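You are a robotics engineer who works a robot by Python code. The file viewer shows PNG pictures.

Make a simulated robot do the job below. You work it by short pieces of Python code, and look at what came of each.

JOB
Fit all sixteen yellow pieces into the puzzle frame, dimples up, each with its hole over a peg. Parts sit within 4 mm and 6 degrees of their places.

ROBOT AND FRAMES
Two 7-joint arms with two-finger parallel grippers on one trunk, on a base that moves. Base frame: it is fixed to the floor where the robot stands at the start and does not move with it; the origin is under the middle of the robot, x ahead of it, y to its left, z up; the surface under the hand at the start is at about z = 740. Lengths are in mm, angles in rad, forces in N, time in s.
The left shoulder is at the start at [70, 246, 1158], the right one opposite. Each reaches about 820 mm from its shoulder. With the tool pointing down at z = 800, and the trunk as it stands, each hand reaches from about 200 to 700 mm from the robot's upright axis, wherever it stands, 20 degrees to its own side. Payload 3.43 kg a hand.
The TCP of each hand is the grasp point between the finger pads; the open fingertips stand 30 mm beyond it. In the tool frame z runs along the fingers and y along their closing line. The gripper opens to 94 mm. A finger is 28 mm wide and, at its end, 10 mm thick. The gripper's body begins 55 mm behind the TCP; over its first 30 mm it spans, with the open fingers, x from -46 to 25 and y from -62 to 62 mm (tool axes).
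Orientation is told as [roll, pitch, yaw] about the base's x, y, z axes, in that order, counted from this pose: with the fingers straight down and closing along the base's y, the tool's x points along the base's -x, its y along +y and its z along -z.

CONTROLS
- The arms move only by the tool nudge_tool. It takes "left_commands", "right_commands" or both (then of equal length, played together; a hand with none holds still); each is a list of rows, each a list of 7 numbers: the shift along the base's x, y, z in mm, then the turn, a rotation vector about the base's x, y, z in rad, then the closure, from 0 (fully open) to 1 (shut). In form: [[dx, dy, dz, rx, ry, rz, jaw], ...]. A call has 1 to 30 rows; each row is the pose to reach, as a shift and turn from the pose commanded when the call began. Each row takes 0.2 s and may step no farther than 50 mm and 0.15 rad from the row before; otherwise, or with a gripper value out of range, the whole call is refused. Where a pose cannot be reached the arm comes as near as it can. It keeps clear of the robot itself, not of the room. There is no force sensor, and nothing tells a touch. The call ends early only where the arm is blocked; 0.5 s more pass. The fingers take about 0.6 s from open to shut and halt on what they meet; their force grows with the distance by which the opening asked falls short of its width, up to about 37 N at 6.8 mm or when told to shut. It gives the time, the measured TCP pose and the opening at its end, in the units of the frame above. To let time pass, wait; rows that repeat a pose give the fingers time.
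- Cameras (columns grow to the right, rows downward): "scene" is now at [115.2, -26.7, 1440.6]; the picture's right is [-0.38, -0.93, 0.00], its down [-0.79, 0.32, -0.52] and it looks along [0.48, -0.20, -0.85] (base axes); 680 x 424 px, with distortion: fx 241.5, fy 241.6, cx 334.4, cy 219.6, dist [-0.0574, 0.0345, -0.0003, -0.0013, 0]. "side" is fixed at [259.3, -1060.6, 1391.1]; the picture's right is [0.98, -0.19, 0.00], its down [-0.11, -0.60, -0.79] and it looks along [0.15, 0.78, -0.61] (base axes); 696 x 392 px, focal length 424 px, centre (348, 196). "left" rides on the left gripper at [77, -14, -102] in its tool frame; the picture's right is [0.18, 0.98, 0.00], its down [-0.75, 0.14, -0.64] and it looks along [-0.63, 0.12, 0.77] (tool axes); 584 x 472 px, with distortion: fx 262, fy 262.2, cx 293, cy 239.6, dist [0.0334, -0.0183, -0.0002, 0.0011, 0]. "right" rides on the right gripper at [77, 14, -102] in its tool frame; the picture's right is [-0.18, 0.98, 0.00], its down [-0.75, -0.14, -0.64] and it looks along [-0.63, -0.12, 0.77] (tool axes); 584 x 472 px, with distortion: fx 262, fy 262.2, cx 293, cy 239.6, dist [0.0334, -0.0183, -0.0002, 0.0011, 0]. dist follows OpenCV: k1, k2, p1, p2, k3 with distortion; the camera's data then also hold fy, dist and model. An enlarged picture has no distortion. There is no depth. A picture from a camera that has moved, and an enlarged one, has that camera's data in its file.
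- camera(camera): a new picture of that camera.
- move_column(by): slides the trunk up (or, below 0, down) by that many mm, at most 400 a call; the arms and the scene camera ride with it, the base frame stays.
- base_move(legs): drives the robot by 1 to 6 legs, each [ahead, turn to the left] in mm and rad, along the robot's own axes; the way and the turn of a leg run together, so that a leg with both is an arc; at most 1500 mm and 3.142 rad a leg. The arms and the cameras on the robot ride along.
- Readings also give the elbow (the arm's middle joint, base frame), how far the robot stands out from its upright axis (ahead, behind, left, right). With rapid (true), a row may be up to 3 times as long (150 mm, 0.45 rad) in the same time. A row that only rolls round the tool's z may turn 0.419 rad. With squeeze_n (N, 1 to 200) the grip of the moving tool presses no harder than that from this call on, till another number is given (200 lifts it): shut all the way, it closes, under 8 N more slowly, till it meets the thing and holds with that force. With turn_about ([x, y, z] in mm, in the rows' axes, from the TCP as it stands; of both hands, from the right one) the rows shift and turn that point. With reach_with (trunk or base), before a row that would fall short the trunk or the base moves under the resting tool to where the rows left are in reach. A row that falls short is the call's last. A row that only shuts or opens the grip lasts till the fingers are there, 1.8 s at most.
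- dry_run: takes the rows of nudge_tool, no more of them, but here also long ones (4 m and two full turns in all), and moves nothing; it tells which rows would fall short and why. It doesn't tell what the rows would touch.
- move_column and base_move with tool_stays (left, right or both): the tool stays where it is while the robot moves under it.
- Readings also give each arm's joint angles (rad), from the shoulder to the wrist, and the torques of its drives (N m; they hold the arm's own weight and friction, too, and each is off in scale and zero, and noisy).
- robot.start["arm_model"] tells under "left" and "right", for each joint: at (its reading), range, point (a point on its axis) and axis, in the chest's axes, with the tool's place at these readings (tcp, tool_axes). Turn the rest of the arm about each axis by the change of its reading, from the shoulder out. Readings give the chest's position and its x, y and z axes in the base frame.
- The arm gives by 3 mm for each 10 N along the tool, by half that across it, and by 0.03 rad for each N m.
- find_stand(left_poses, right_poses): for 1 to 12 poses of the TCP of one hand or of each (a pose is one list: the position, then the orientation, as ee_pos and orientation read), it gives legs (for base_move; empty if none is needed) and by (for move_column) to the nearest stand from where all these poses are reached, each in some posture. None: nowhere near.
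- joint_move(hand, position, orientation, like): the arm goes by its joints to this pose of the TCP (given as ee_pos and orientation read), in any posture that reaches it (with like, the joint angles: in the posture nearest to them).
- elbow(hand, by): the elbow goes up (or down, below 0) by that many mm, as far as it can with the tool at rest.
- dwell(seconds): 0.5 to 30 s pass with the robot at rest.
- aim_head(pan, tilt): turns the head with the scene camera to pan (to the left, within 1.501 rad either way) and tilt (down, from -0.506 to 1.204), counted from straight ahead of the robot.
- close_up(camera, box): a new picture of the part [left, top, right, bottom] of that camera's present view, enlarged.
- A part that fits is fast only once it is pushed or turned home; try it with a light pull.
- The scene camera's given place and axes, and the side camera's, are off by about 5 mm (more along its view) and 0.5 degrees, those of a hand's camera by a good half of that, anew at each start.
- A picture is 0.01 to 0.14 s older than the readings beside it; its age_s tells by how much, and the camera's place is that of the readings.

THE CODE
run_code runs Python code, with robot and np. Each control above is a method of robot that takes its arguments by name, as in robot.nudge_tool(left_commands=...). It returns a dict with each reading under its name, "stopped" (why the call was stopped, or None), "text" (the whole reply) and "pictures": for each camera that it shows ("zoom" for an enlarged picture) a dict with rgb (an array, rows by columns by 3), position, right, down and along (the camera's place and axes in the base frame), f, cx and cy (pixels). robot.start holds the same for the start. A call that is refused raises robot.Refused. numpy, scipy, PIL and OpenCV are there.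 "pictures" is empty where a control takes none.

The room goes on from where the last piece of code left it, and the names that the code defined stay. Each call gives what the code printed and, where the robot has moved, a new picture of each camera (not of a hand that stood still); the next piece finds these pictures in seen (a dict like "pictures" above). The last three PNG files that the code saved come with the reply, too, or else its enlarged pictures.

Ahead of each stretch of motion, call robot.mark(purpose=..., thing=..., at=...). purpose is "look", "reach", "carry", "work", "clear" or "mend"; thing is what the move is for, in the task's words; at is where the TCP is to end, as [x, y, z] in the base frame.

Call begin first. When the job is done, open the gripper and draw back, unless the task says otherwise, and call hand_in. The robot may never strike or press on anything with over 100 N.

Request:
begin()

```text
The code runs in /workdir/runs/start0.
t: 0.0
left_ee_pos: [583.1, 150.9, 998.4]
left_orientation: [-0.001, 0.002, 0.001]
left_grip_width: 94.0
left_joint angles: [2.361, -0.047, 0.222, 1.367, 0.178, -1.18, 0.592]
left_joint torques: [11.16, 4.15, 1.05, -7.2, -0.22, 0.24, 0.04]
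left_elbow: [293.0, 226.9, 1343.0]
right_ee_pos: [369.2, -287.1, 982.5]
right_orientation: [-0.001, 0.002, 0.001]
right_grip_width: 93.9
right_joint angles: [2.936, 0.113, -0.106, 2.335, 0.021, -0.691, 0.182]
right_joint torques: [9.15, -1.22, 0.65, -4.61, 0.06, -0.06, 0.04]
right_elbow: [157.1, -281.9, 1431.4]
trunk travel left (down, up): [-738.0, 102.0]
robot x, y, heading: [2.4, 1.7, -0.0]
stands out: [641.0, 272.0, 309.0, 348.0]
chest position: [0.6, -0.9, 1157.1]
chest axes: [[1.0, 0.0, -0.0001], [0.0, 1.0, 0.0001], [0.0001, -0.0001, 1.0]]
head pan, tilt: [-0.389, 1.021]
at 0 s; pictures: scene, right, left, side
```

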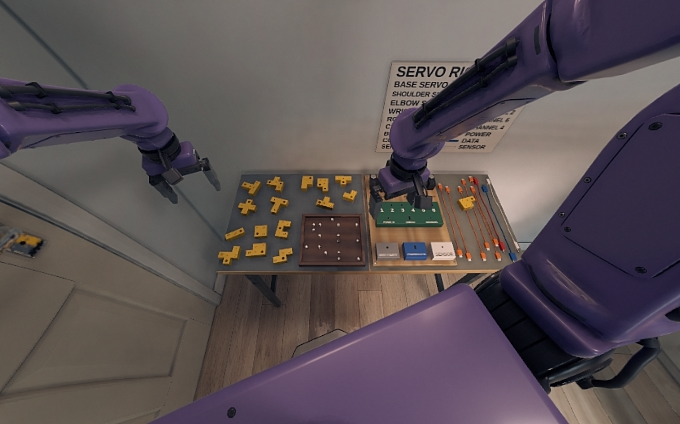

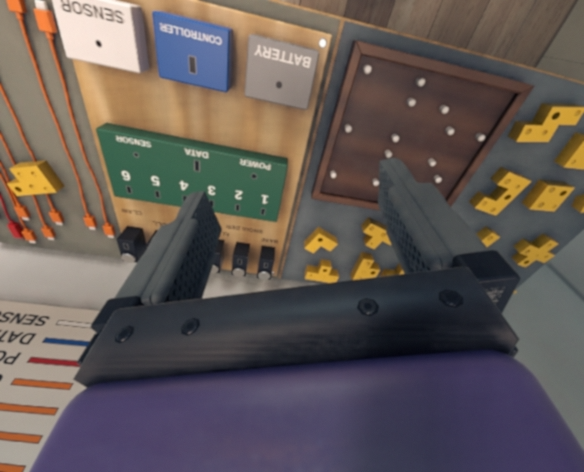

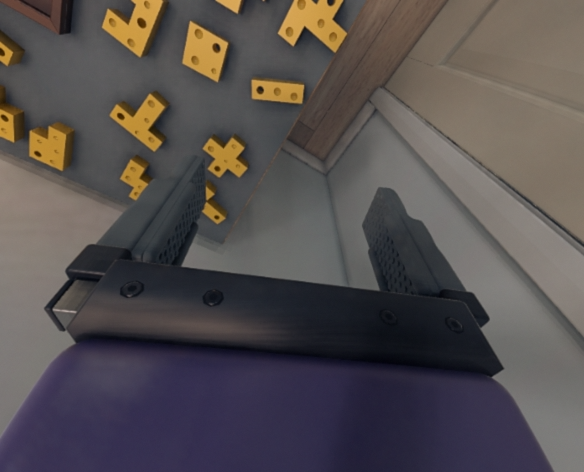

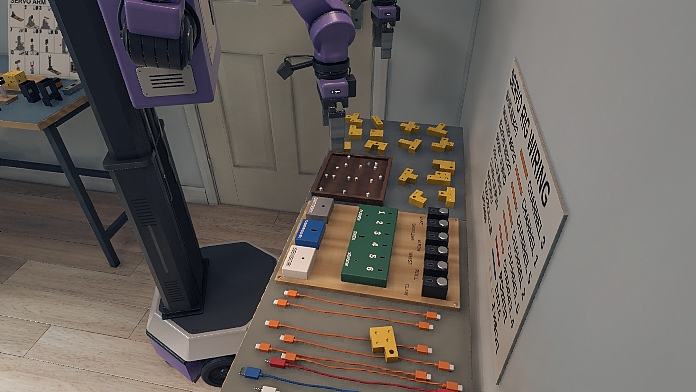

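```python
import json
from PIL import Image
print(robot.start.keys())
for k,v in robot.start['pictures'].items():
    print(k,{a:b for a,b in v.items() if a!='rgb'})
print(robot.start['arm_model'])
r=robot.close_up(camera='scene',box=[210,160,380,280])
z=r['pictures']['zoom']; print({a:b for a,b in z.items() if a!='rgb'}, z['rgb'].shape)
Image.fromarray(z['rgb']).save('a.png')
print(r['text'])
r=robot.close_up(camera='scene',box=[290,205,375,275])
z=r['pictures']['zoom']; print({a:b for a,b in z.items() if a!='rgb'}, z['rgb'].shape)
Image.fromarray(z['rgb']).save('b.png')
r=robot.close_up(camera='side',box=[300,100,470,220])
z=r['pictures']['zoom']; print({a:b for a,b in z.items() if a!='rgb'}, z['rgb'].shape)
Image.fromarray(z['rgb']).save('c.png')
```

```text
dict_keys(['stopped', 'text', 't', 'left_ee_pos', 'left_orientation', 'left_grip_width', 'left_joint angles', 'left_joint torques', 'left_elbow', 'right_ee_pos', 'right_orientation', 'right_grip_width', 'right_joint angles', 'right_joint torques', 'right_elbow', 'trunk travel left (down, up)', 'robot x, y, heading', 'stands out', 'chest position', 'chest axes', 'head pan, tilt', 'pictures', 'arm_model'])
scene {'position': array([ 115.2,  -26.7, 1440.6]), 'right': array([-0.3787, -0.9255,  0.    ]), 'down': array([-0.7888,  0.3228, -0.5231]), 'along': array([ 0.4841, -0.1981, -0.8523]), 'f': 241.5, 'cx': 334.4, 'cy': 219.6, 'fy': 241.6, 'dist': array([-0.0574,  0.0345, -0.0003, -0.0013,  0.    ]), 'model': 'radial', 'age_s': 0.021}
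right {'position': array([ 295.2, -272.5, 1083.7]), 'right': array([0.1821, 0.9833, 0.0012]), 'down': array([ 0.7534, -0.1403,  0.6425]), 'along': array([ 0.6318, -0.1162, -0.7663]), 'f': 262.0, 'cx': 293.0, 'cy': 239.6, 'fy': 262.2, 'dist': array([ 0.0334, -0.0183, -0.0002,  0.0011,  0.    ]), 'model': 'radial', 'age_s': 0.04}
left {'position': array([ 503. ,  136.2, 1099.8]), 'right': array([-1.847e-01,  9.828e-01,  3.000e-04]), 'down': array([0.7546, 0.1415, 0.6407]), 'along': array([ 0.6298,  0.1186, -0.7677]), 'f': 262.0, 'cx': 293.0, 'cy': 239.6, 'fy': 262.2, 'dist': array([ 0.0334, -0.0183, -0.0002,  0.0011,  0.    ]), 'model': 'radial', 'age_s': 0.022}
side {'position': array([  259.3, -1060.6,  1391.1]), 'right': array([ 0.9825, -0.1865,  0.    ]), 'down': array([-0.1141, -0.6008, -0.7912]), 'along': array([ 0.1476,  0.7774, -0.6115]), 'f': 423.8, 'cx': 348.0, 'cy': 196.0, 'age_s': 0.034}
{'left': {'at': [2.36143, -0.0466, 0.22166, 1.36677, 0.17785, -1.18037, 0.59236], 'range': [[-1.15192, 2.96706], [-0.40143, 2.56563], [-2.56563, 2.56563], [0.03491, 2.51327], [-2.86234, 2.86234], [-2.86234, 2.86234], [-3.00197, 3.00197]], 'point': [[69.8, 177.1, 0.1], [69.8, 246.3, 0.1], [130.9, 242.3, 61.7], [293.6, 226.3, 185.1], [397.0, 202.3, 152.6], [582.3, 151.2, 30.9], [582.3, 151.2, -24.1]], 'axis': [[0.0, -1.0, 0.0001], [-0.7109, 0.0, 0.7033], [-0.7025, 0.0466, -0.7101], [0.1883, 0.9745, -0.1223], [-0.8144, 0.2245, 0.5352], [-0.4837, -0.7184, 0.5], [-0.0005, 0.0001, 1.0]], 'slides': [False, False, False, False, False, False, False], 'tcp': [582.4, 151.2, -159.1], 'tool_axes': [[-1.0, 0.0, -0.0005], [0.0, 1.0, -0.0001], [0.0005, -0.0001, -1.0]]}, 'right': {'at': [2.93547, 0.11257, -0.10612, 2.33473, 0.02077, -0.69063, 0.18117], 'range': [[-1.15192, 2.96706], [-0.40143,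 2.56563], [-2.56563, 2.56563], [0.03491, 2.51327], [-2.86234, 2.86234], [-2.86234, 2.86234], [-3.00197, 3.00197]], 'point': [[69.8, -177.0, 0.1], [69.8, -246.2, 0.1], [87.5, -256.0, 84.6], [157.5, -281.9, 275.3], [241.7, -286.3, 203.1], [369.2, -285.9, 14.8], [369.2, -285.9, -40.2]], 'axis': [[0.0, -1.0, 0.0001], [0.9789, 0.0, -0.2045], [0.2032, -0.1124, 0.9727], [0.1266, 0.9881, 0.0877], [0.5606, 0.0017, -0.8281], [0.1561, -0.8518, -0.5], [0.0002, -0.0001, -1.0]], 'slides': [False, False, False, False, False, False, False], 'tcp': [369.3, -285.9, -175.2], 'tool_axes': [[-1.0, -0.0001, -0.0002], [-0.0001, 1.0, -0.0001], [0.0002, -0.0001, -1.0]]}}
{'position': array([ 115.2,  -26.7, 1440.6]), 'right': array([-0.3787, -0.9255,  0.    ]), 'down': array([-0.7888,  0.3228, -0.5231]), 'along': array([ 0.4841, -0.1981, -0.8523]), 'f': 840.6, 'cx': 479.3, 'cy': 210.0, 'age_s': 0.021} (423, 680, 3)
3.48 times; it has an f, cx and cy of its own
{'position': array([ 115.2,  -26.7, 1440.6]), 'right': array([-0.3787, -0.9255,  0.    ]), 'down': array([-0.7888,  0.3228, -0.5231]), 'along': array([ 0.4841, -0.1981, -0.8523]), 'f': 1454.1, 'cx': 351.2, 'cy': 88.2, 'age_s': 0.021} (423, 680, 3)
{'position': array([  259.3, -1060.6,  1391.1]), 'right': array([ 0.9825, -0.1865,  0.    ]), 'down': array([-0.1141, -0.6008, -0.7912]), 'along': array([ 0.1476,  0.7774, -0.6115]), 'f': 1384.5, 'cx': 227.1, 'cy': 313.6, 'age_s': 0.034} (392, 696, 3)
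at 0 s; pictures: a.png, b.png, c.png
```

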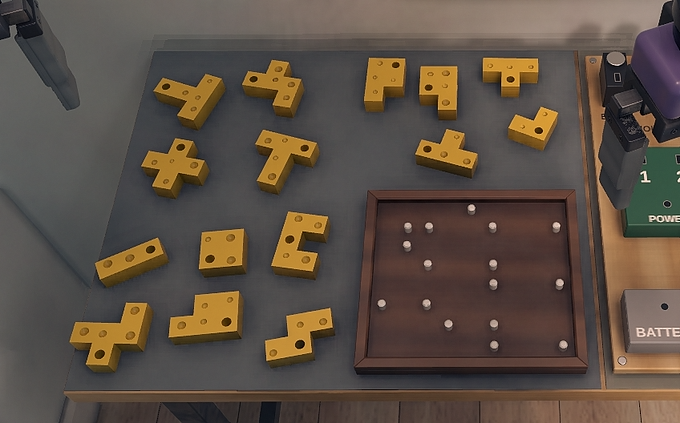

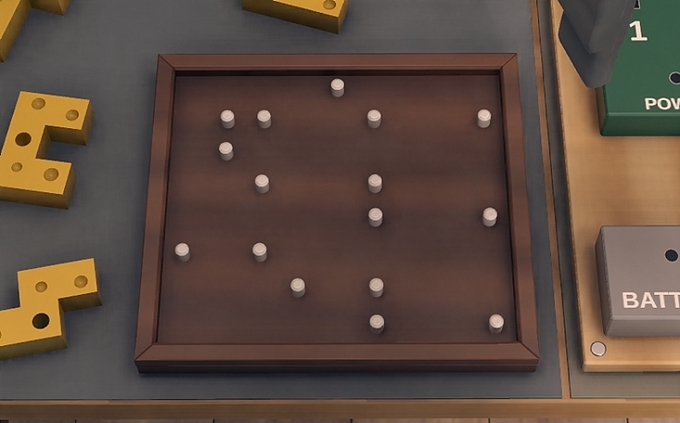

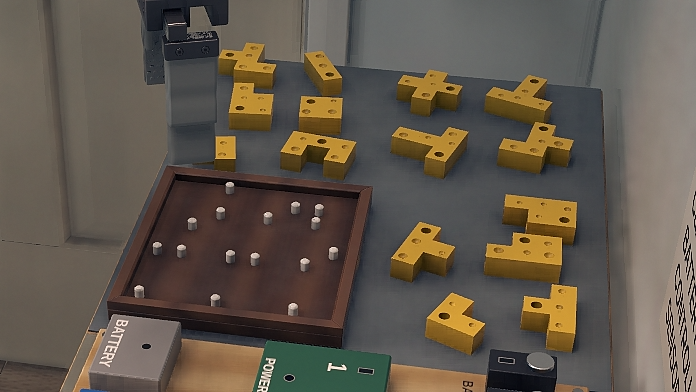

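```python
import cv2, os, pickle
def proj(cam,P):
    P=np.asarray(P,float); d=P-np.asarray(cam['position'])
    x=d@cam['right']; y=d@cam['down']; z=d@cam['along']
    x=x/z;y=y/z
    if 'dist' in cam and cam['dist'] is not None:
        k1,k2,p1,p2,k3=cam['dist']; r2=x*x+y*y
        s=1+k1*r2+k2*r2*r2+k3*r2**3
        x,y=x*s+2*p1*x*y+p2*(r2+2*x*x), y*s+p1*(r2+2*y*y)+2*p2*x*y
    return np.stack([cam['f']*x+cam['cx'], cam.get('fy',cam['f'])*y+cam['cy']],-1)
def ray(cam,uv):
    uv=np.asarray(uv,float).reshape(-1,2)
    x=(uv[:,0]-cam['cx'])/cam['f']; y=(uv[:,1]-cam['cy'])/cam.get('fy',cam['f'])
    if 'dist' in cam and cam['dist'] is not None:
        k1,k2,p1,p2,k3=cam['dist']; x0,y0=x.copy(),y.copy()
        for _ in range(20):
            r2=x*x+y*y; s=1+k1*r2+k2*r2*r2+k3*r2**3
            x,y=(x0-2*p1*x*y-p2*(r2+2*x*x))/s,(y0-p1*(r2+2*y*y)-2*p2*x*y)/s
    return x[:,None]*cam['right']+y[:,None]*cam['down']+cam['along']
def unproj(cam,uv,z):
    d=ray(cam,uv); p=np.asarray(cam['position']); t=(z-p[2])/d[:,2]
    return p+d*t[:,None]
def ortho(cam,xr,yr,z,s=3):
    # up = +x, left=+y
    xs=xr[1]-(np.arange(int((xr[1]-xr[0])*s))+.5)/s; ys=yr[1]-(np.arange(int((yr[1]-yr[0])*s))+.5)/s
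    X,Y=np.meshgrid(xs,ys,indexing='ij'); P=np.stack([X,Y,np.full_like(X,z)],-1)
    uv=proj(cam,P).astype(np.float32)
    return cv2.remap(cam['rgb'],uv[...,0],uv[...,1],cv2.INTER_CUBIC)
def zoom(c,box):
    return robot.close_up(camera=c,box=[int(b) for b in box])['pictures']['zoom']
def zoom_at(c,cam,P,w=113):
    u,v=proj(cam,P); H,W=cam['rgb'].shape[:2]; h=w*H/W
    l=min(max(u-w/2,0),W-w); t=min(max(v-h/2,0),H-h)
    return zoom(c,[l,t,l+w,t+h])
S0=robot.start['pictures']
Z={}
Z['s1']=zoom('scene',[212,165,325,235]); Z['s2']=zoom('scene',[208,210,321,280]); Z['s3']=zoom('scene',[280,165,393,235]); Z['s4']=zoom('scene',[280,205,393,275]); Z['s5']=zoom('scene',[410,170,523,240])
for k in ['s1','s2','s3','s5']:
    print(k,Z[k]['f'])
Image.fromarray(np.vstack([np.hstack([Z['s1']['rgb'][:420],Z['s3']['rgb'][:420]]),np.hstack([Z['s2']['rgb'][:420],Z['s5']['rgb'][:420]])])).save('a.png')
Image.fromarray(ortho(S0['scene'],(250,800),(-750,250),760,1.3)).save('b.png')
```

```text
s1 1433.5
s2 1431.4
s3 1445.3
s5 1397.1
at 0 s; pictures: a.png, b.png
```

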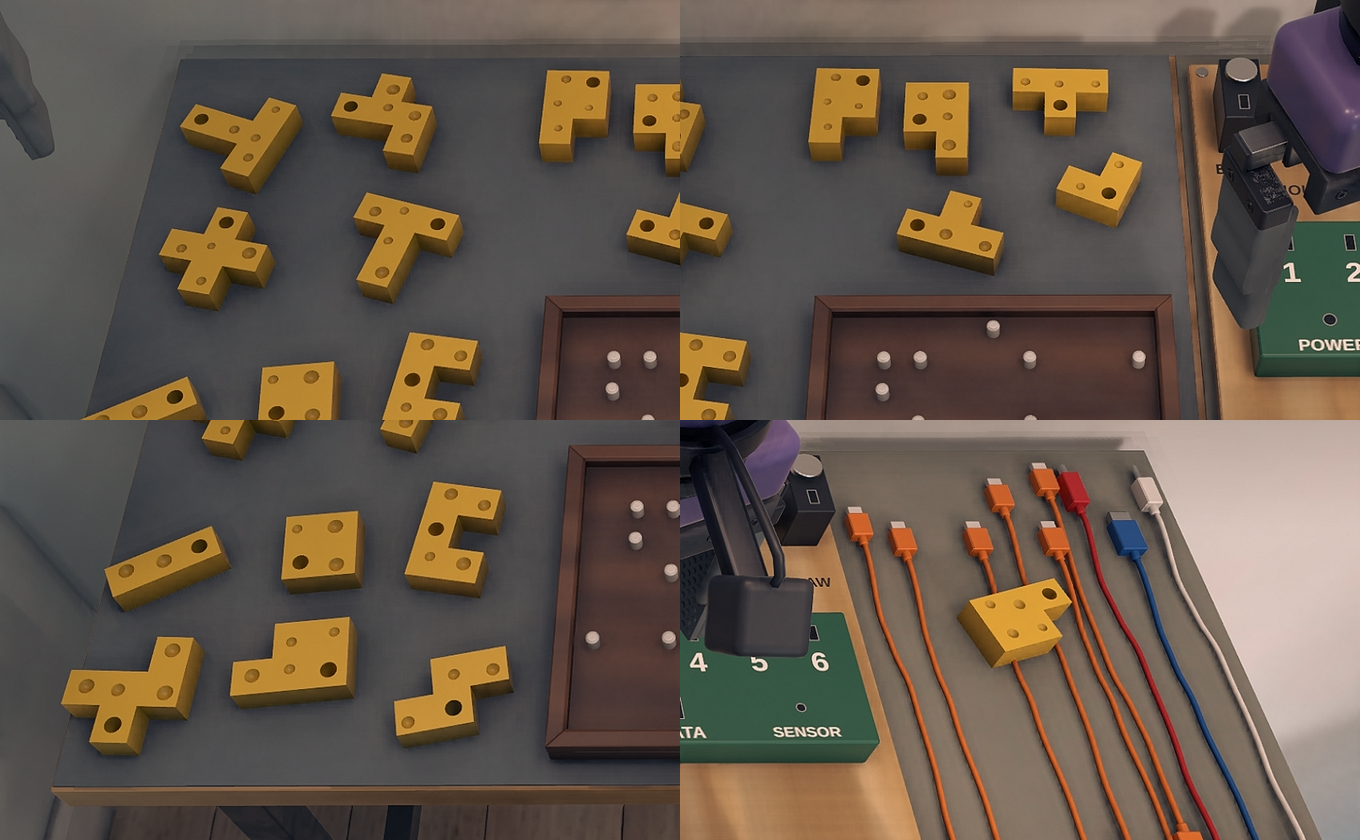

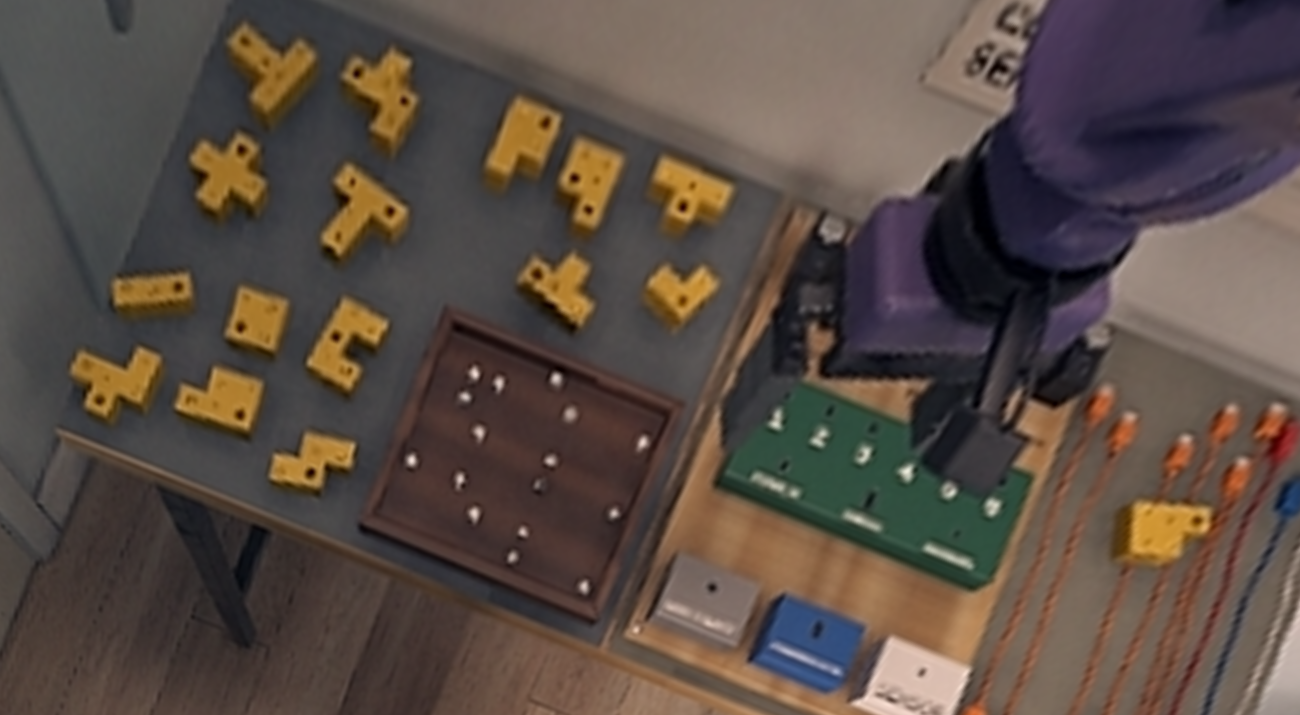

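```python
Z['r1']=zoom('right',[300,30,540,224]); Z['r2']=zoom('right',[330,35,430,116]); Z['r3']=zoom('right',[484,90,584,171])
Z['l1']=zoom('left',[90,0,240,121]); Z['l2']=zoom('left',[200,0,350,121]); Z['l3']=zoom('left',[0,70,150,191]); Z['l4']=zoom('left',[100,85,260,214])
Z['d1']=zoom('side',[300,145,416,210]); Z['d2']=zoom('side',[335,108,451,173]); Z['d3']=zoom('side',[375,150,491,215]); Z['d4']=zoom('side',[330,310,446,375])
def grid(ims,nc):
    h=max(i.shape[0] for i in ims); w=max(i.shape[1] for i in ims); nr=(len(ims)+nc-1)//nc
    o=np.zeros((nr*h,nc*w,3),np.uint8)
    for k,i in enumerate(ims): o[(k//nc)*h:(k//nc)*h+i.shape[0],(k%nc)*w:(k%nc)*w+i.shape[1]]=i
    return o
def save(im,n): Image.fromarray(im).save(n)
save(grid([Z[k]['rgb'] for k in ['r1','r2','r3','l1']],2),'a.png')
save(grid([Z[k]['rgb'] for k in ['d1','d2','d3','d4']],2),'b.png')
save(grid([Z[k]['rgb'] for k in ['l2','l3','l4']],2),'c.png')
print({k:(z['rgb'].shape,z['f']) for k,z in Z.items()})
```

```text
{'s1': ((423, 680, 3), 1433.5), 's2': ((423, 680, 3), 1431.4), 's3': ((423, 680, 3), 1445.3), 's4': ((423, 680, 3), 1444.2), 's5': ((423, 680, 3), 1397.1), 'r1': ((475, 584, 3), 645.4), 'r2': ((475, 584, 3), 1549.3), 'r3': ((475, 584, 3), 1533.9), 'l1': ((475, 584, 3), 1026.8), 'l2': ((475, 584, 3), 1028.6), 'l3': ((475, 584, 3), 1010.6), 'l4': ((475, 584, 3), 966.7), 'd1': ((392, 696, 3), 2542.9), 'd2': ((392, 696, 3), 2542.9), 'd3': ((392, 696, 3), 2542.9), 'd4': ((392, 696, 3), 2542.9)}
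at 0 s; pictures: a.png, b.png, c.png
```

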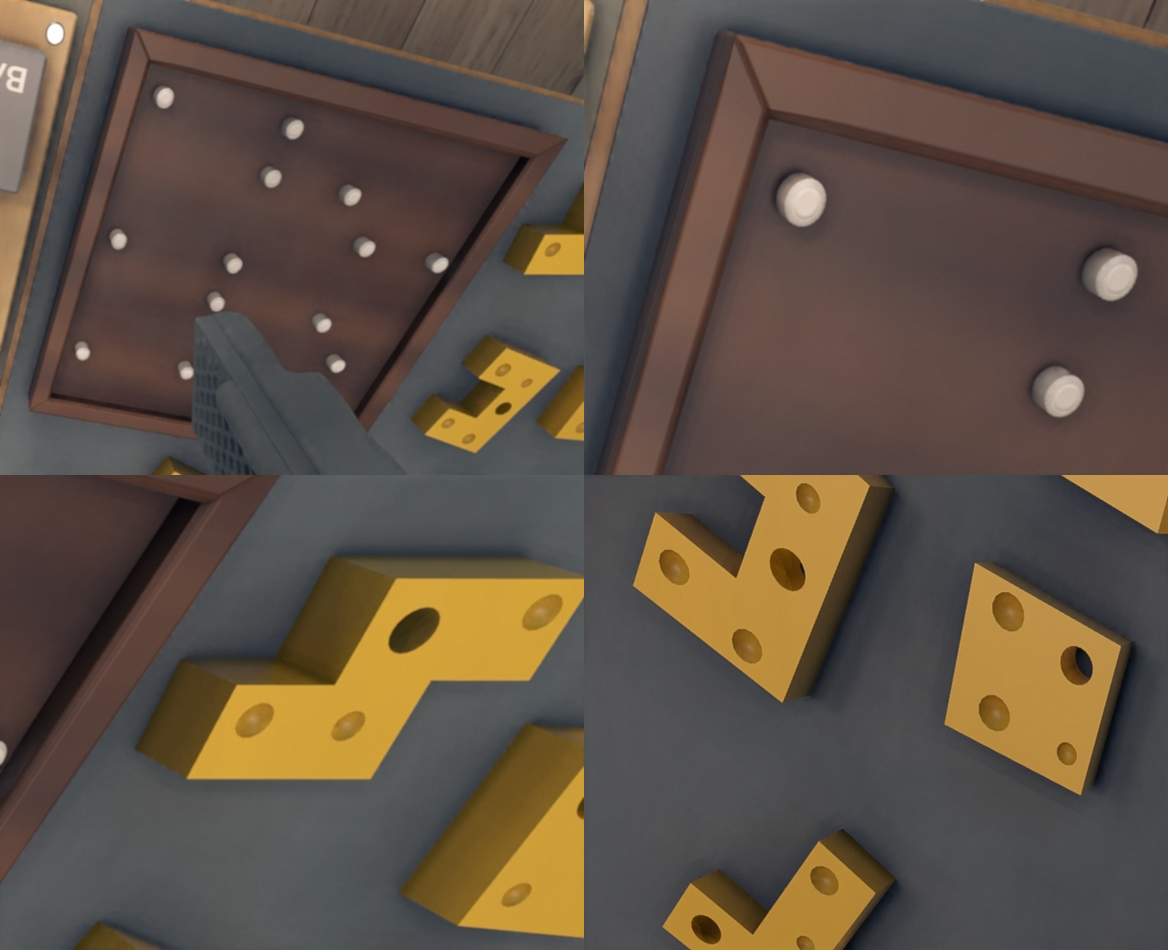

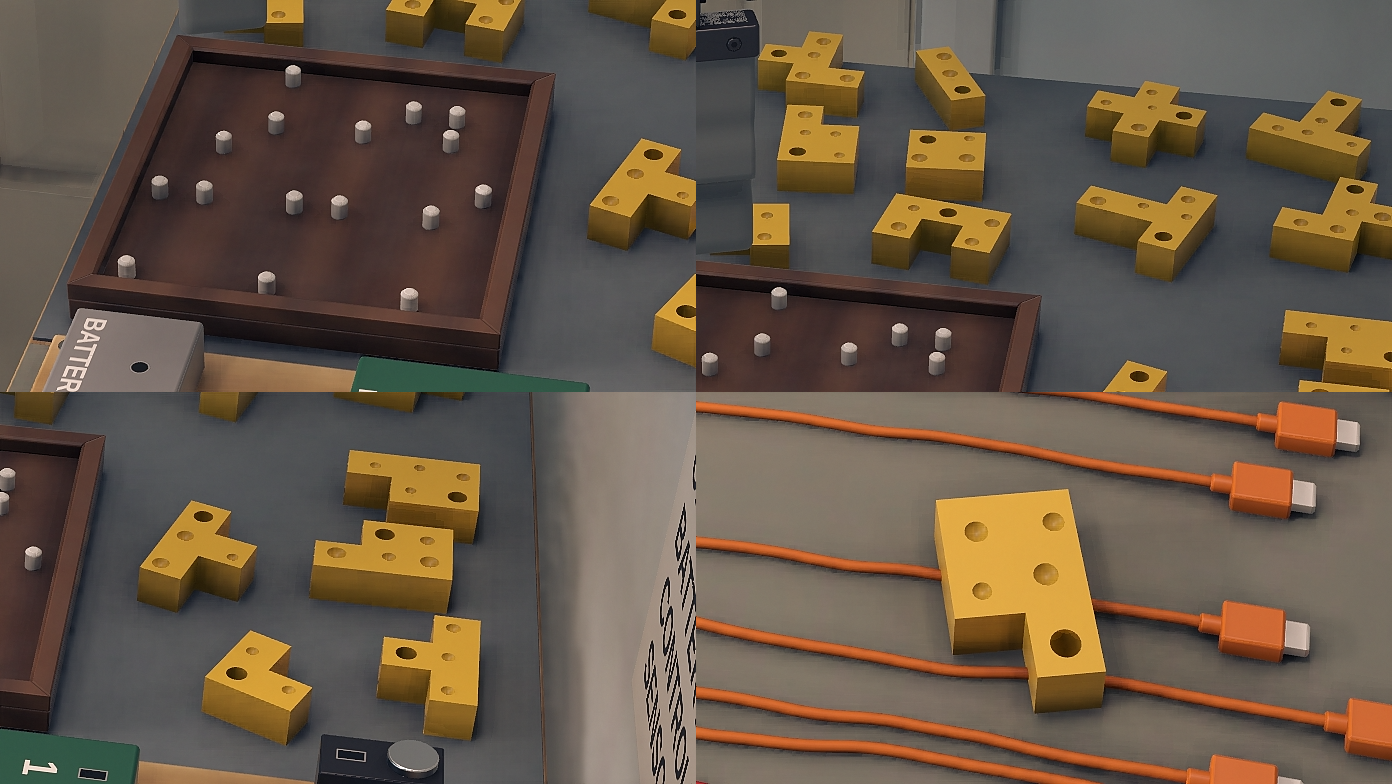

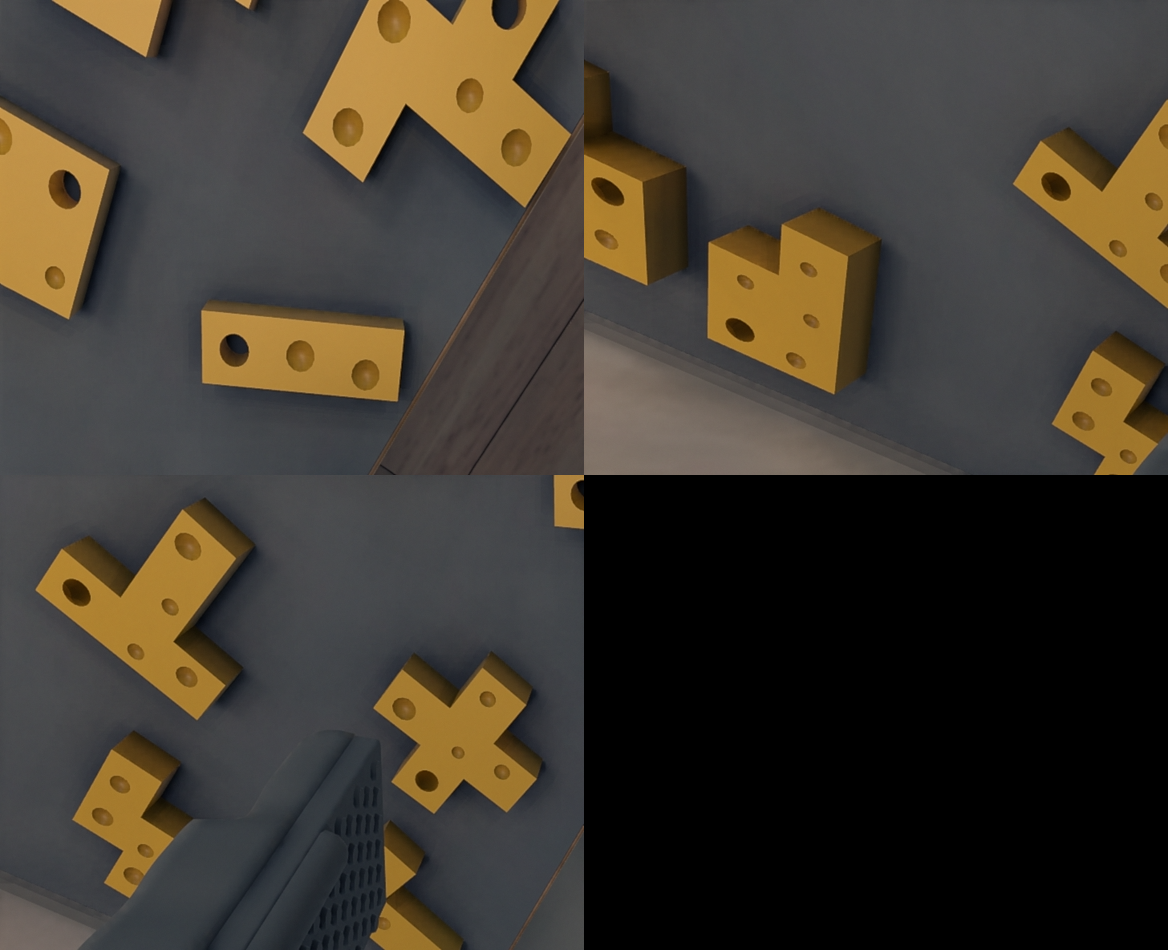

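```python
PC={'A':[(0,0),(0,1),(0,2),(-1,2),(1,2)],
'B':[(0,0),(0,1),(-1,1),(0,2),(1,2)],
'C':[(0,0),(1,0),(1,-1),(1,1),(2,0)],
'D':[(0,0),(0,-1),(0,-2),(1,-1),(2,-1)],
'E':[(0,0),(0,-1),(1,-1),(1,0),(2,-1)],
'F':[(0,0),(-1,0),(-1,1),(0,1),(1,1)],
'G':[(0,0),(-1,-1),(-1,0),(-1,1)],
'H':[(0,0),(0,-1),(-1,0)],
'I':[(0,0),(0,1),(0,2),(-1,1)],
'J':[(0,0),(0,-1),(0,-2)],
'K':[(0,0),(0,1),(-1,0),(-1,1)],
'L':[(0,0),(-1,0),(-1,1),(1,0),(1,1)],
'M':[(0,0),(-1,0),(-1,-1),(-1,1),(-2,1)],
'N':[(0,0),(0,-1),(0,-2),(-1,-1),(-1,0)],
'O':[(0,0),(0,-1),(-1,0),(-1,1)],
'P':[(0,0),(0,-1),(0,-2),(1,-2),(1,-1)]}
PEGS=[(0,4),(1,1),(1,2),(1,5),(1,8),(2,1),(3,2),(3,5),(4,5),(4,8),(5,0),(5,2),(6,3),(6,5),(7,5),(7,8)]
def rot(c,k):  # k quarter turns counter-clockwise seen from above
    r,q=c
    for _ in range(k%4): r,q=-q,r
    return (r,q)
opts={}
for n,cs in PC.items():
    for k in range(4):
        for pg in PEGS:
            cells=[(pg[0]+rot(c,k)[0],pg[1]+rot(c,k)[1]) for c in cs]
            if all(0<=r<8 and 0<=q<9 for r,q in cells) and not any(c in PEGS for c in cells[1:]):
                for c in cells: opts.setdefault(c,[]).append((n,k,pg,frozenset(cells)))
sols=[]
def rec(occ,used,cur):
    if len(used)==16: sols.append(list(cur)); return
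    best=None
    for r in range(8):
        for q in range(9):
            if (r,q) in occ: continue
            o=[x for x in opts.get((r,q),[]) if x[0] not in used and not (x[3]&occ)]
            if best is None or len(o)<len(best): best=o
            if not o: return
    for x in best: rec(occ|x[3],used|{x[0]},cur+[x])
rec(frozenset(),frozenset(),[])
print(len(sols))
for s in sols[:10]:
    g=[['.']*9 for _ in range(8)]
    for n,k,pg,cells in s:
        for r,q in cells: g[r][q]=n.lower()
        g[pg[0]][pg[1]]=n
    print('\n'.join(' '.join(r) for r in g)); print(sorted((n,k) for n,k,_,_ in s))
```

```text
1
f f f h H l l n n
f F K k h L n n N
e E k k c l l p p
e e M c c C b p p
e m m m c B b b P
I m A o g g g b d
i i a O o G d d d
i a a a o J j j D
[('A', 3), ('B', 0), ('C', 3), ('D', 3), ('E', 0), ('F', 1), ('G', 0), ('H', 1), ('I', 3), ('J', 2), ('K', 3), ('L', 0), ('M', 2), ('N', 0), ('O', 3), ('P', 3)]
at 0 s; pictures: none, as the robot has not moved
```

```python
SOL={n:(k,pg,sorted(cells)) for n,k,pg,cells in sols[0]}
def tri(obs):
    A=np.zeros((3,3));b=np.zeros(3)
    for cam,uv in obs:
        d=ray(cam,uv)[0]; d/=np.linalg.norm(d); M=np.eye(3)-np.outer(d,d); A+=M; b+=M@cam['position']
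    p=np.linalg.solve(A,b)
    return p,[np.round(proj(c,p)-np.array(uv),1) for c,uv in obs]
def crop(im,c,r=40,s=8):
    M=np.array([[s,0,-(c[0]-r)*s],[0,s,-(c[1]-r)*s]],float)
    return cv2.warpAffine(im,M,(2*r*s,2*r*s),flags=cv2.INTER_CUBIC)
save(cv2.resize(Z['s4']['rgb'],None,fx=2,fy=2,interpolation=cv2.INTER_CUBIC),'a.png')
save(cv2.resize(Z['d1']['rgb'],None,fx=2,fy=2,interpolation=cv2.INTER_CUBIC),'b.png')
save(cv2.resize(Z['r1']['rgb'],None,fx=2,fy=2,interpolation=cv2.INTER_CUBIC),'c.png')
```

```text
at 0 s; pictures: a.png, b.png, c.png
```

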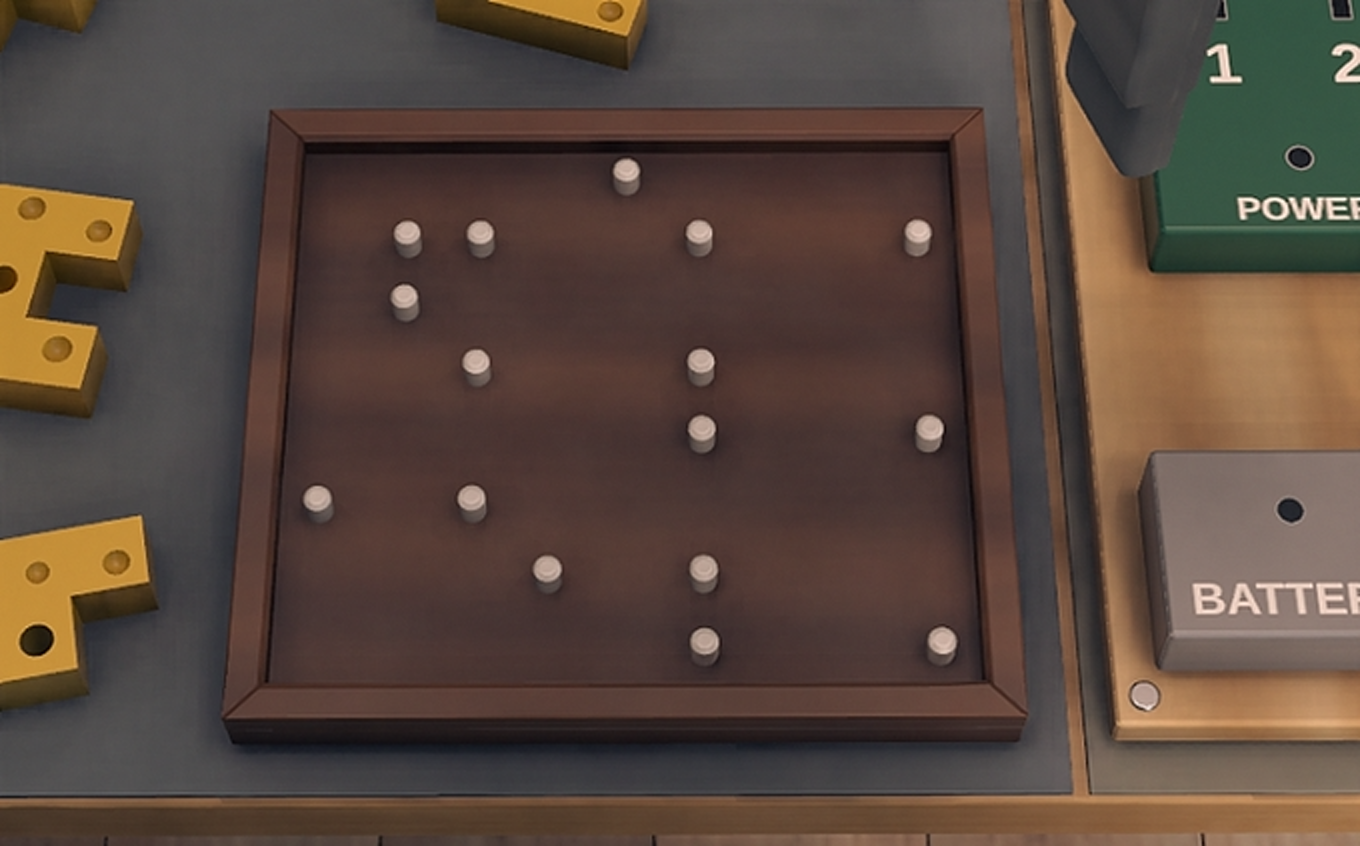

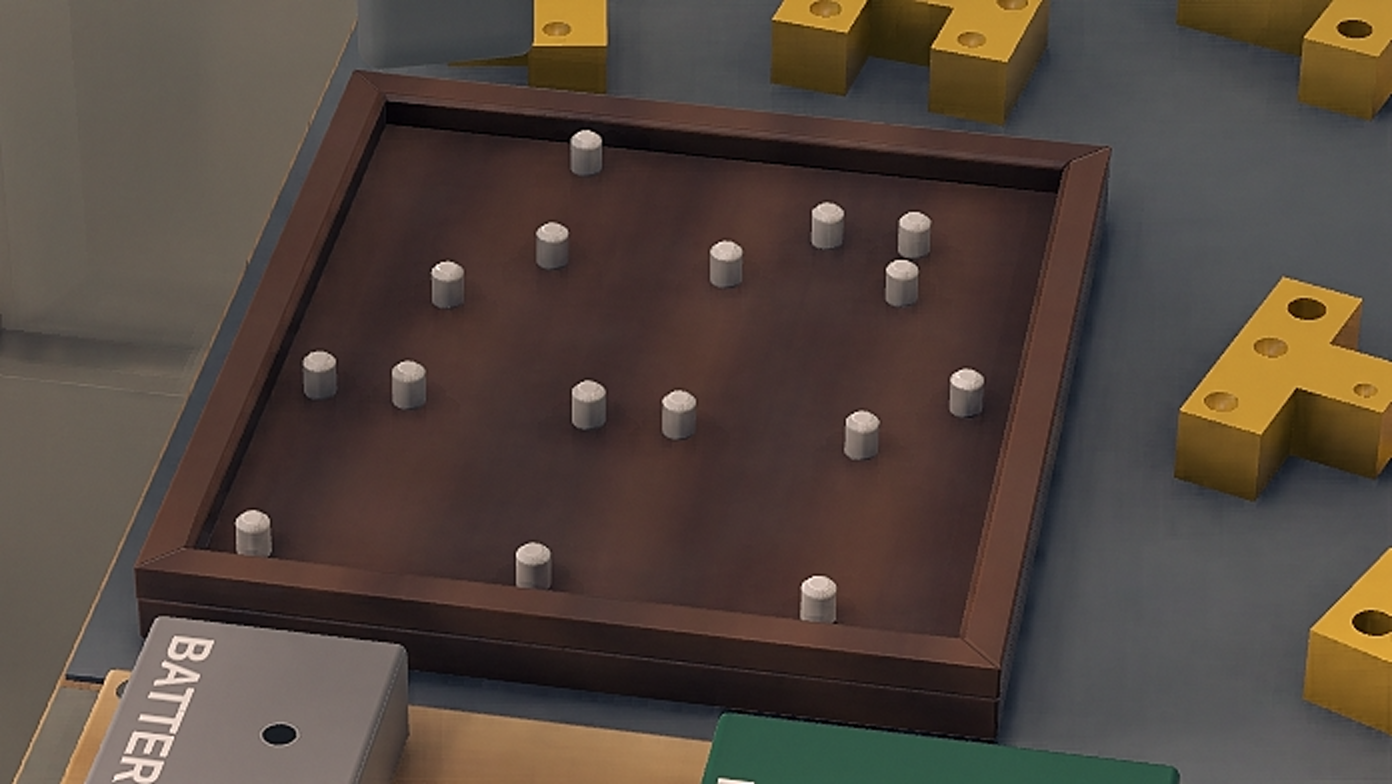

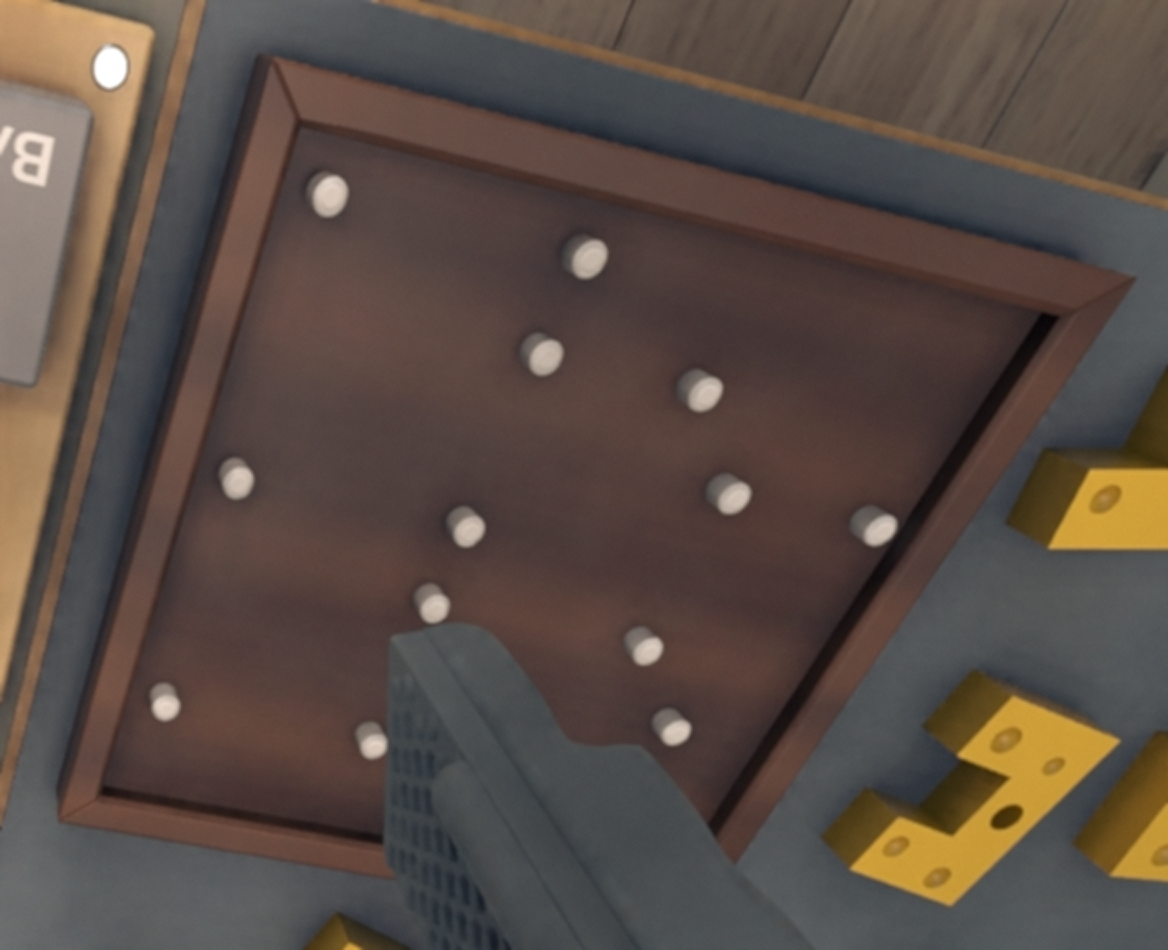

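```python
from scipy.optimize import least_squares
from scipy.spatial.transform import Rotation as Rt
def adj(cam,p):
    # p: shift (base), rotvec (base)
    c=dict(cam); R=Rt.from_rotvec(p[3:6]).as_matrix()
    c['position']=np.asarray(cam['position'])+p[:3]
    for k in ['right','down','along']: c[k]=R@cam[k]
    return c
ob={'s4':{(0,4):(626,170),(1,1):(407,232),(1,2):(481,232),(1,5):(699,231),(1,8):(918,230),(2,1):(404,295),(3,2):(476,360),(3,5):(701,360),(4,5):(702,427),(4,8):(929,427),(5,0):(317,496),(5,2):(471,496),(6,3):(547,568),(6,5):(703,567),(7,5):(704,640),(7,8):(942,639),
 'oTL':(272,110),'oTR':(982,107),'oBL':(223,717),'oBR':(1027,716),'bBL':(232,743),'bBR':(1021,741),'fTL':(306,154),'fTR':(947,152),'wTL':(305,142),'wTR':(948,140)},
'd1':{(5,0):(586,137),(5,2):(552,230),(6,3):(448,268),(3,2):(726,247),(2,1):(827,209),(1,1):(914,219),(1,2):(902,267),(7,5):(320,359),(6,5):(408,369),(4,5):(589,388),(3,5):(679,398),(1,5):(862,418),(0,4):(967,376),(7,8):(253,518),(4,8):(533,551),(1,8):(818,584),
 'oBL':(356,70),'oTL':(1111,147),'oTR':(1001,669),'oBR':(136,567),'bTR':(997,739),'fBL':(386,124),'fTL':(1057,193),'wBL':(387,101),'wTL':(1062,169)},
'r1':{(7,8):(329,195),(7,5):(589,259),(6,5):(546,357),(6,3):(704,393),(5,2):(733,497),(5,0):(879,528),(4,8):(238,482),(4,5):(468,530),(3,5):(434,607),(3,2):(648,650),(2,1):(675,731),(1,8):(166,706),(1,5):(374,744),'oBR':(272,56),'oBL':(1135,278),'oTR':(60,821),'wBR':(300,126),'wBL':(1057,317),'wTR':(103,797)}}
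def fpt(p,key):
    x,y,a,pit,zp,zo,zb,zf,zw,mo,mi=p[:11]
    if isinstance(key,tuple): u=(3.5-key[0])*pit; v=(4-key[1])*pit; z=zp
    else:
        m=mo if key[0] in 'ob' else mi; z={'o':zo,'b':zb,'f':zf,'w':zw}[key[0]]
        u=(4*pit+m)*(1 if key[1]=='T' else -1); v=(4.5*pit+m)*(1 if key[2]=='L' else -1)
    return np.array([x+u*np.cos(a)-v*np.sin(a),y+u*np.sin(a)+v*np.cos(a),z])
def res(p):
    r=[]
    for i,(c,o) in enumerate(ob.items()):
        q=p[11+6*i:17+6*i]; cam=adj(Z[c],q)
        for k,uv in o.items(): r+=list((proj(cam,fpt(p,k))-np.array(uv)/2)/0.7)
        s=0.55 if c=='r1' else 1
        r+=list(q[:3]/(4*s))+list(q[3:]/(0.007*s))
    return np.array(r)
p0=np.r_[445,-152,-.39,20,760,760,740,750,758,10,1,np.zeros(18)]
f=least_squares(res,p0); print(np.round(f.x[:11],3)); print(np.round(f.x[11:].reshape(3,6),4)); print(np.sqrt(np.mean(f.fun**2)))
cov=np.linalg.inv(f.jac.T@f.jac); print(np.round(np.sqrt(np.diag(cov))[:11],3))
FIT0=f.x
```

```text
[ 4.45175e+02 -1.54110e+02 -3.81000e-01  2.00170e+01  7.58975e+02
  7.58441e+02  7.40236e+02  7.50773e+02  7.57414e+02  1.02160e+01
  8.70000e-02]
[[-6.4830e-01 -2.1923e+00  1.0827e+00 -4.0000e-04 -1.7000e-03  5.1000e-03]
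 [-7.2120e-01  6.1170e-01  1.5568e+00  4.3000e-03  1.5000e-03  6.0000e-04]
 [ 4.1430e-01  4.7800e-01 -7.9830e-01  2.4000e-03  1.9000e-03 -1.7000e-03]]
0.5798406679948288
[2.176 2.168 0.003 0.094 2.787 2.79  2.853 2.85  2.814 0.107 0.116]
at 0 s; pictures: none, as the robot has not moved
```

```python
from scipy.ndimage import map_coordinates, gaussian_filter
PIT=20.
def cxy(c): return np.array([-c[0]*PIT,-c[1]*PIT])   # cell -> local xy (x up the picture, y left)
def outline(cells,g):
    cs=set(cells); E={}
    for r,q in cs:
        x,y=-r*2,-q*2
        if (r-1,q) not in cs: E[(x+1,y-1)]=(x+1,y+1)
        if (r,q-1) not in cs: E[(x+1,y+1)]=(x-1,y+1)
        if (r+1,q) not in cs: E[(x-1,y+1)]=(x-1,y-1)
        if (r,q+1) not in cs: E[(x-1,y-1)]=(x+1,y-1)
    s=min(E); P=[s]
    while E[P[-1]]!=s: P.append(E[P[-1]])
    P=np.array(P,float)*PIT/2; out=[]
    for i in range(len(P)):
        a=P[i]-P[i-1]; b=P[(i+1)%len(P)]-P[i]; a/=np.linalg.norm(a); b/=np.linalg.norm(b)
        if a@b>.5: continue
        out.append(P[i]+g*(np.array([-a[1],a[0]])+np.array([-b[1],b[0]])))
    return np.array(out)  # ccw
def R2(a): return np.array([[np.cos(a),-np.sin(a)],[np.sin(a),np.cos(a)]])
def Rz(a): return Rt.from_rotvec([0,0,a]).as_matrix()
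CAMC={'s':FIT0[11:17],'d':FIT0[17:23],'r':FIT0[23:29],'l':np.zeros(6)}
ZC={k:adj(z,CAMC[k[0]]) for k,z in Z.items()}
init={'A':('s1',(201,119),(0,2),(255,137)),'B':('s1',(350,106),(0,2),(419,119)),'C':('s1',(226,221),(2,0),(201,281)),'D':('s1',(437,224),(0,-2),(374,211)),
'E':('s3',(182,80),(2,-1),(147,127)),'F':('s3',(239,118),(-1,0),(242,95)),'G':('s3',(380,105),(-1,1),(411,83)),'H':('s3',(428,193),(0,-1),(398,186)),'I':('s3',(236,224),(0,2),(304,246)),
'J':('s2',(199,126),(0,-2),(126,151)),'K':('s2',(300,142),(-1,1),(336,106)),'L':('s2',(436,109),(-1,1),(482,85)),'M':('s2',(113,304),(-2,1),(173,230)),'N':('s2',(328,249),(0,-2),(252,255)),'O':('s2',(453,287),(-1,1),(492,249)),'P':('s5',(369,173),(0,-2),(310,184))}
POSE={}
for n,(c,h,cell,d) in init.items():
    z=760 if n!='P' else 764
    a,b=unproj(ZC[c],[h,d],z); v=b-a; w=cxy(cell)
    POSE[n]=np.array([a[0],a[1],np.arctan2(v[1],v[0])-np.arctan2(w[1],w[0]),z])
def draw(cam,polys,im=None,s=1,col=(0,255,255)):
    if im is None: im=cv2.resize(cam['rgb'],None,fx=s,fy=s,interpolation=cv2.INTER_CUBIC).copy()
    for P in polys:
        if ((P-cam['position'])@cam['along']).min()<10: continue
        uv=proj(cam,P)*s-.5
        if np.abs(uv).max()>1e4: continue
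        cv2.polylines(im,[np.round(uv*16).astype(np.int32)],True,col,1,cv2.LINE_AA,4)
    return im
def circ(r,n=24): t=np.arange(n)*2*np.pi/n; return np.c_[np.cos(t),np.sin(t)]*r
def place(P,pose,dz=0): return np.c_[P@R2(pose[2]).T+pose[:2],np.full(len(P),pose[3]+dz)]
def ppolys(n,pose,g=.5,h=20,bottom=False):
    o=outline(PC[n],g); L=[place(o,pose),place(circ(4.5),pose)]
    if bottom: L.append(place(o,pose,-h))
    return L
polys=sum([ppolys(n,POSE[n]) for n in PC],[])
save(grid([draw(ZC[k],polys) for k in ['s1','s3','s2','s5']],2),'a.png')
save(grid([draw(ZC[k],polys) for k in ['d1','d2','d3','d4']],2),'b.png')
save(grid([draw(ZC[k],polys) for k in ['l1','l2','l3','r3']],2),'c.png')
```

```text
at 0 s; pictures: a.png, b.png, c.png
```

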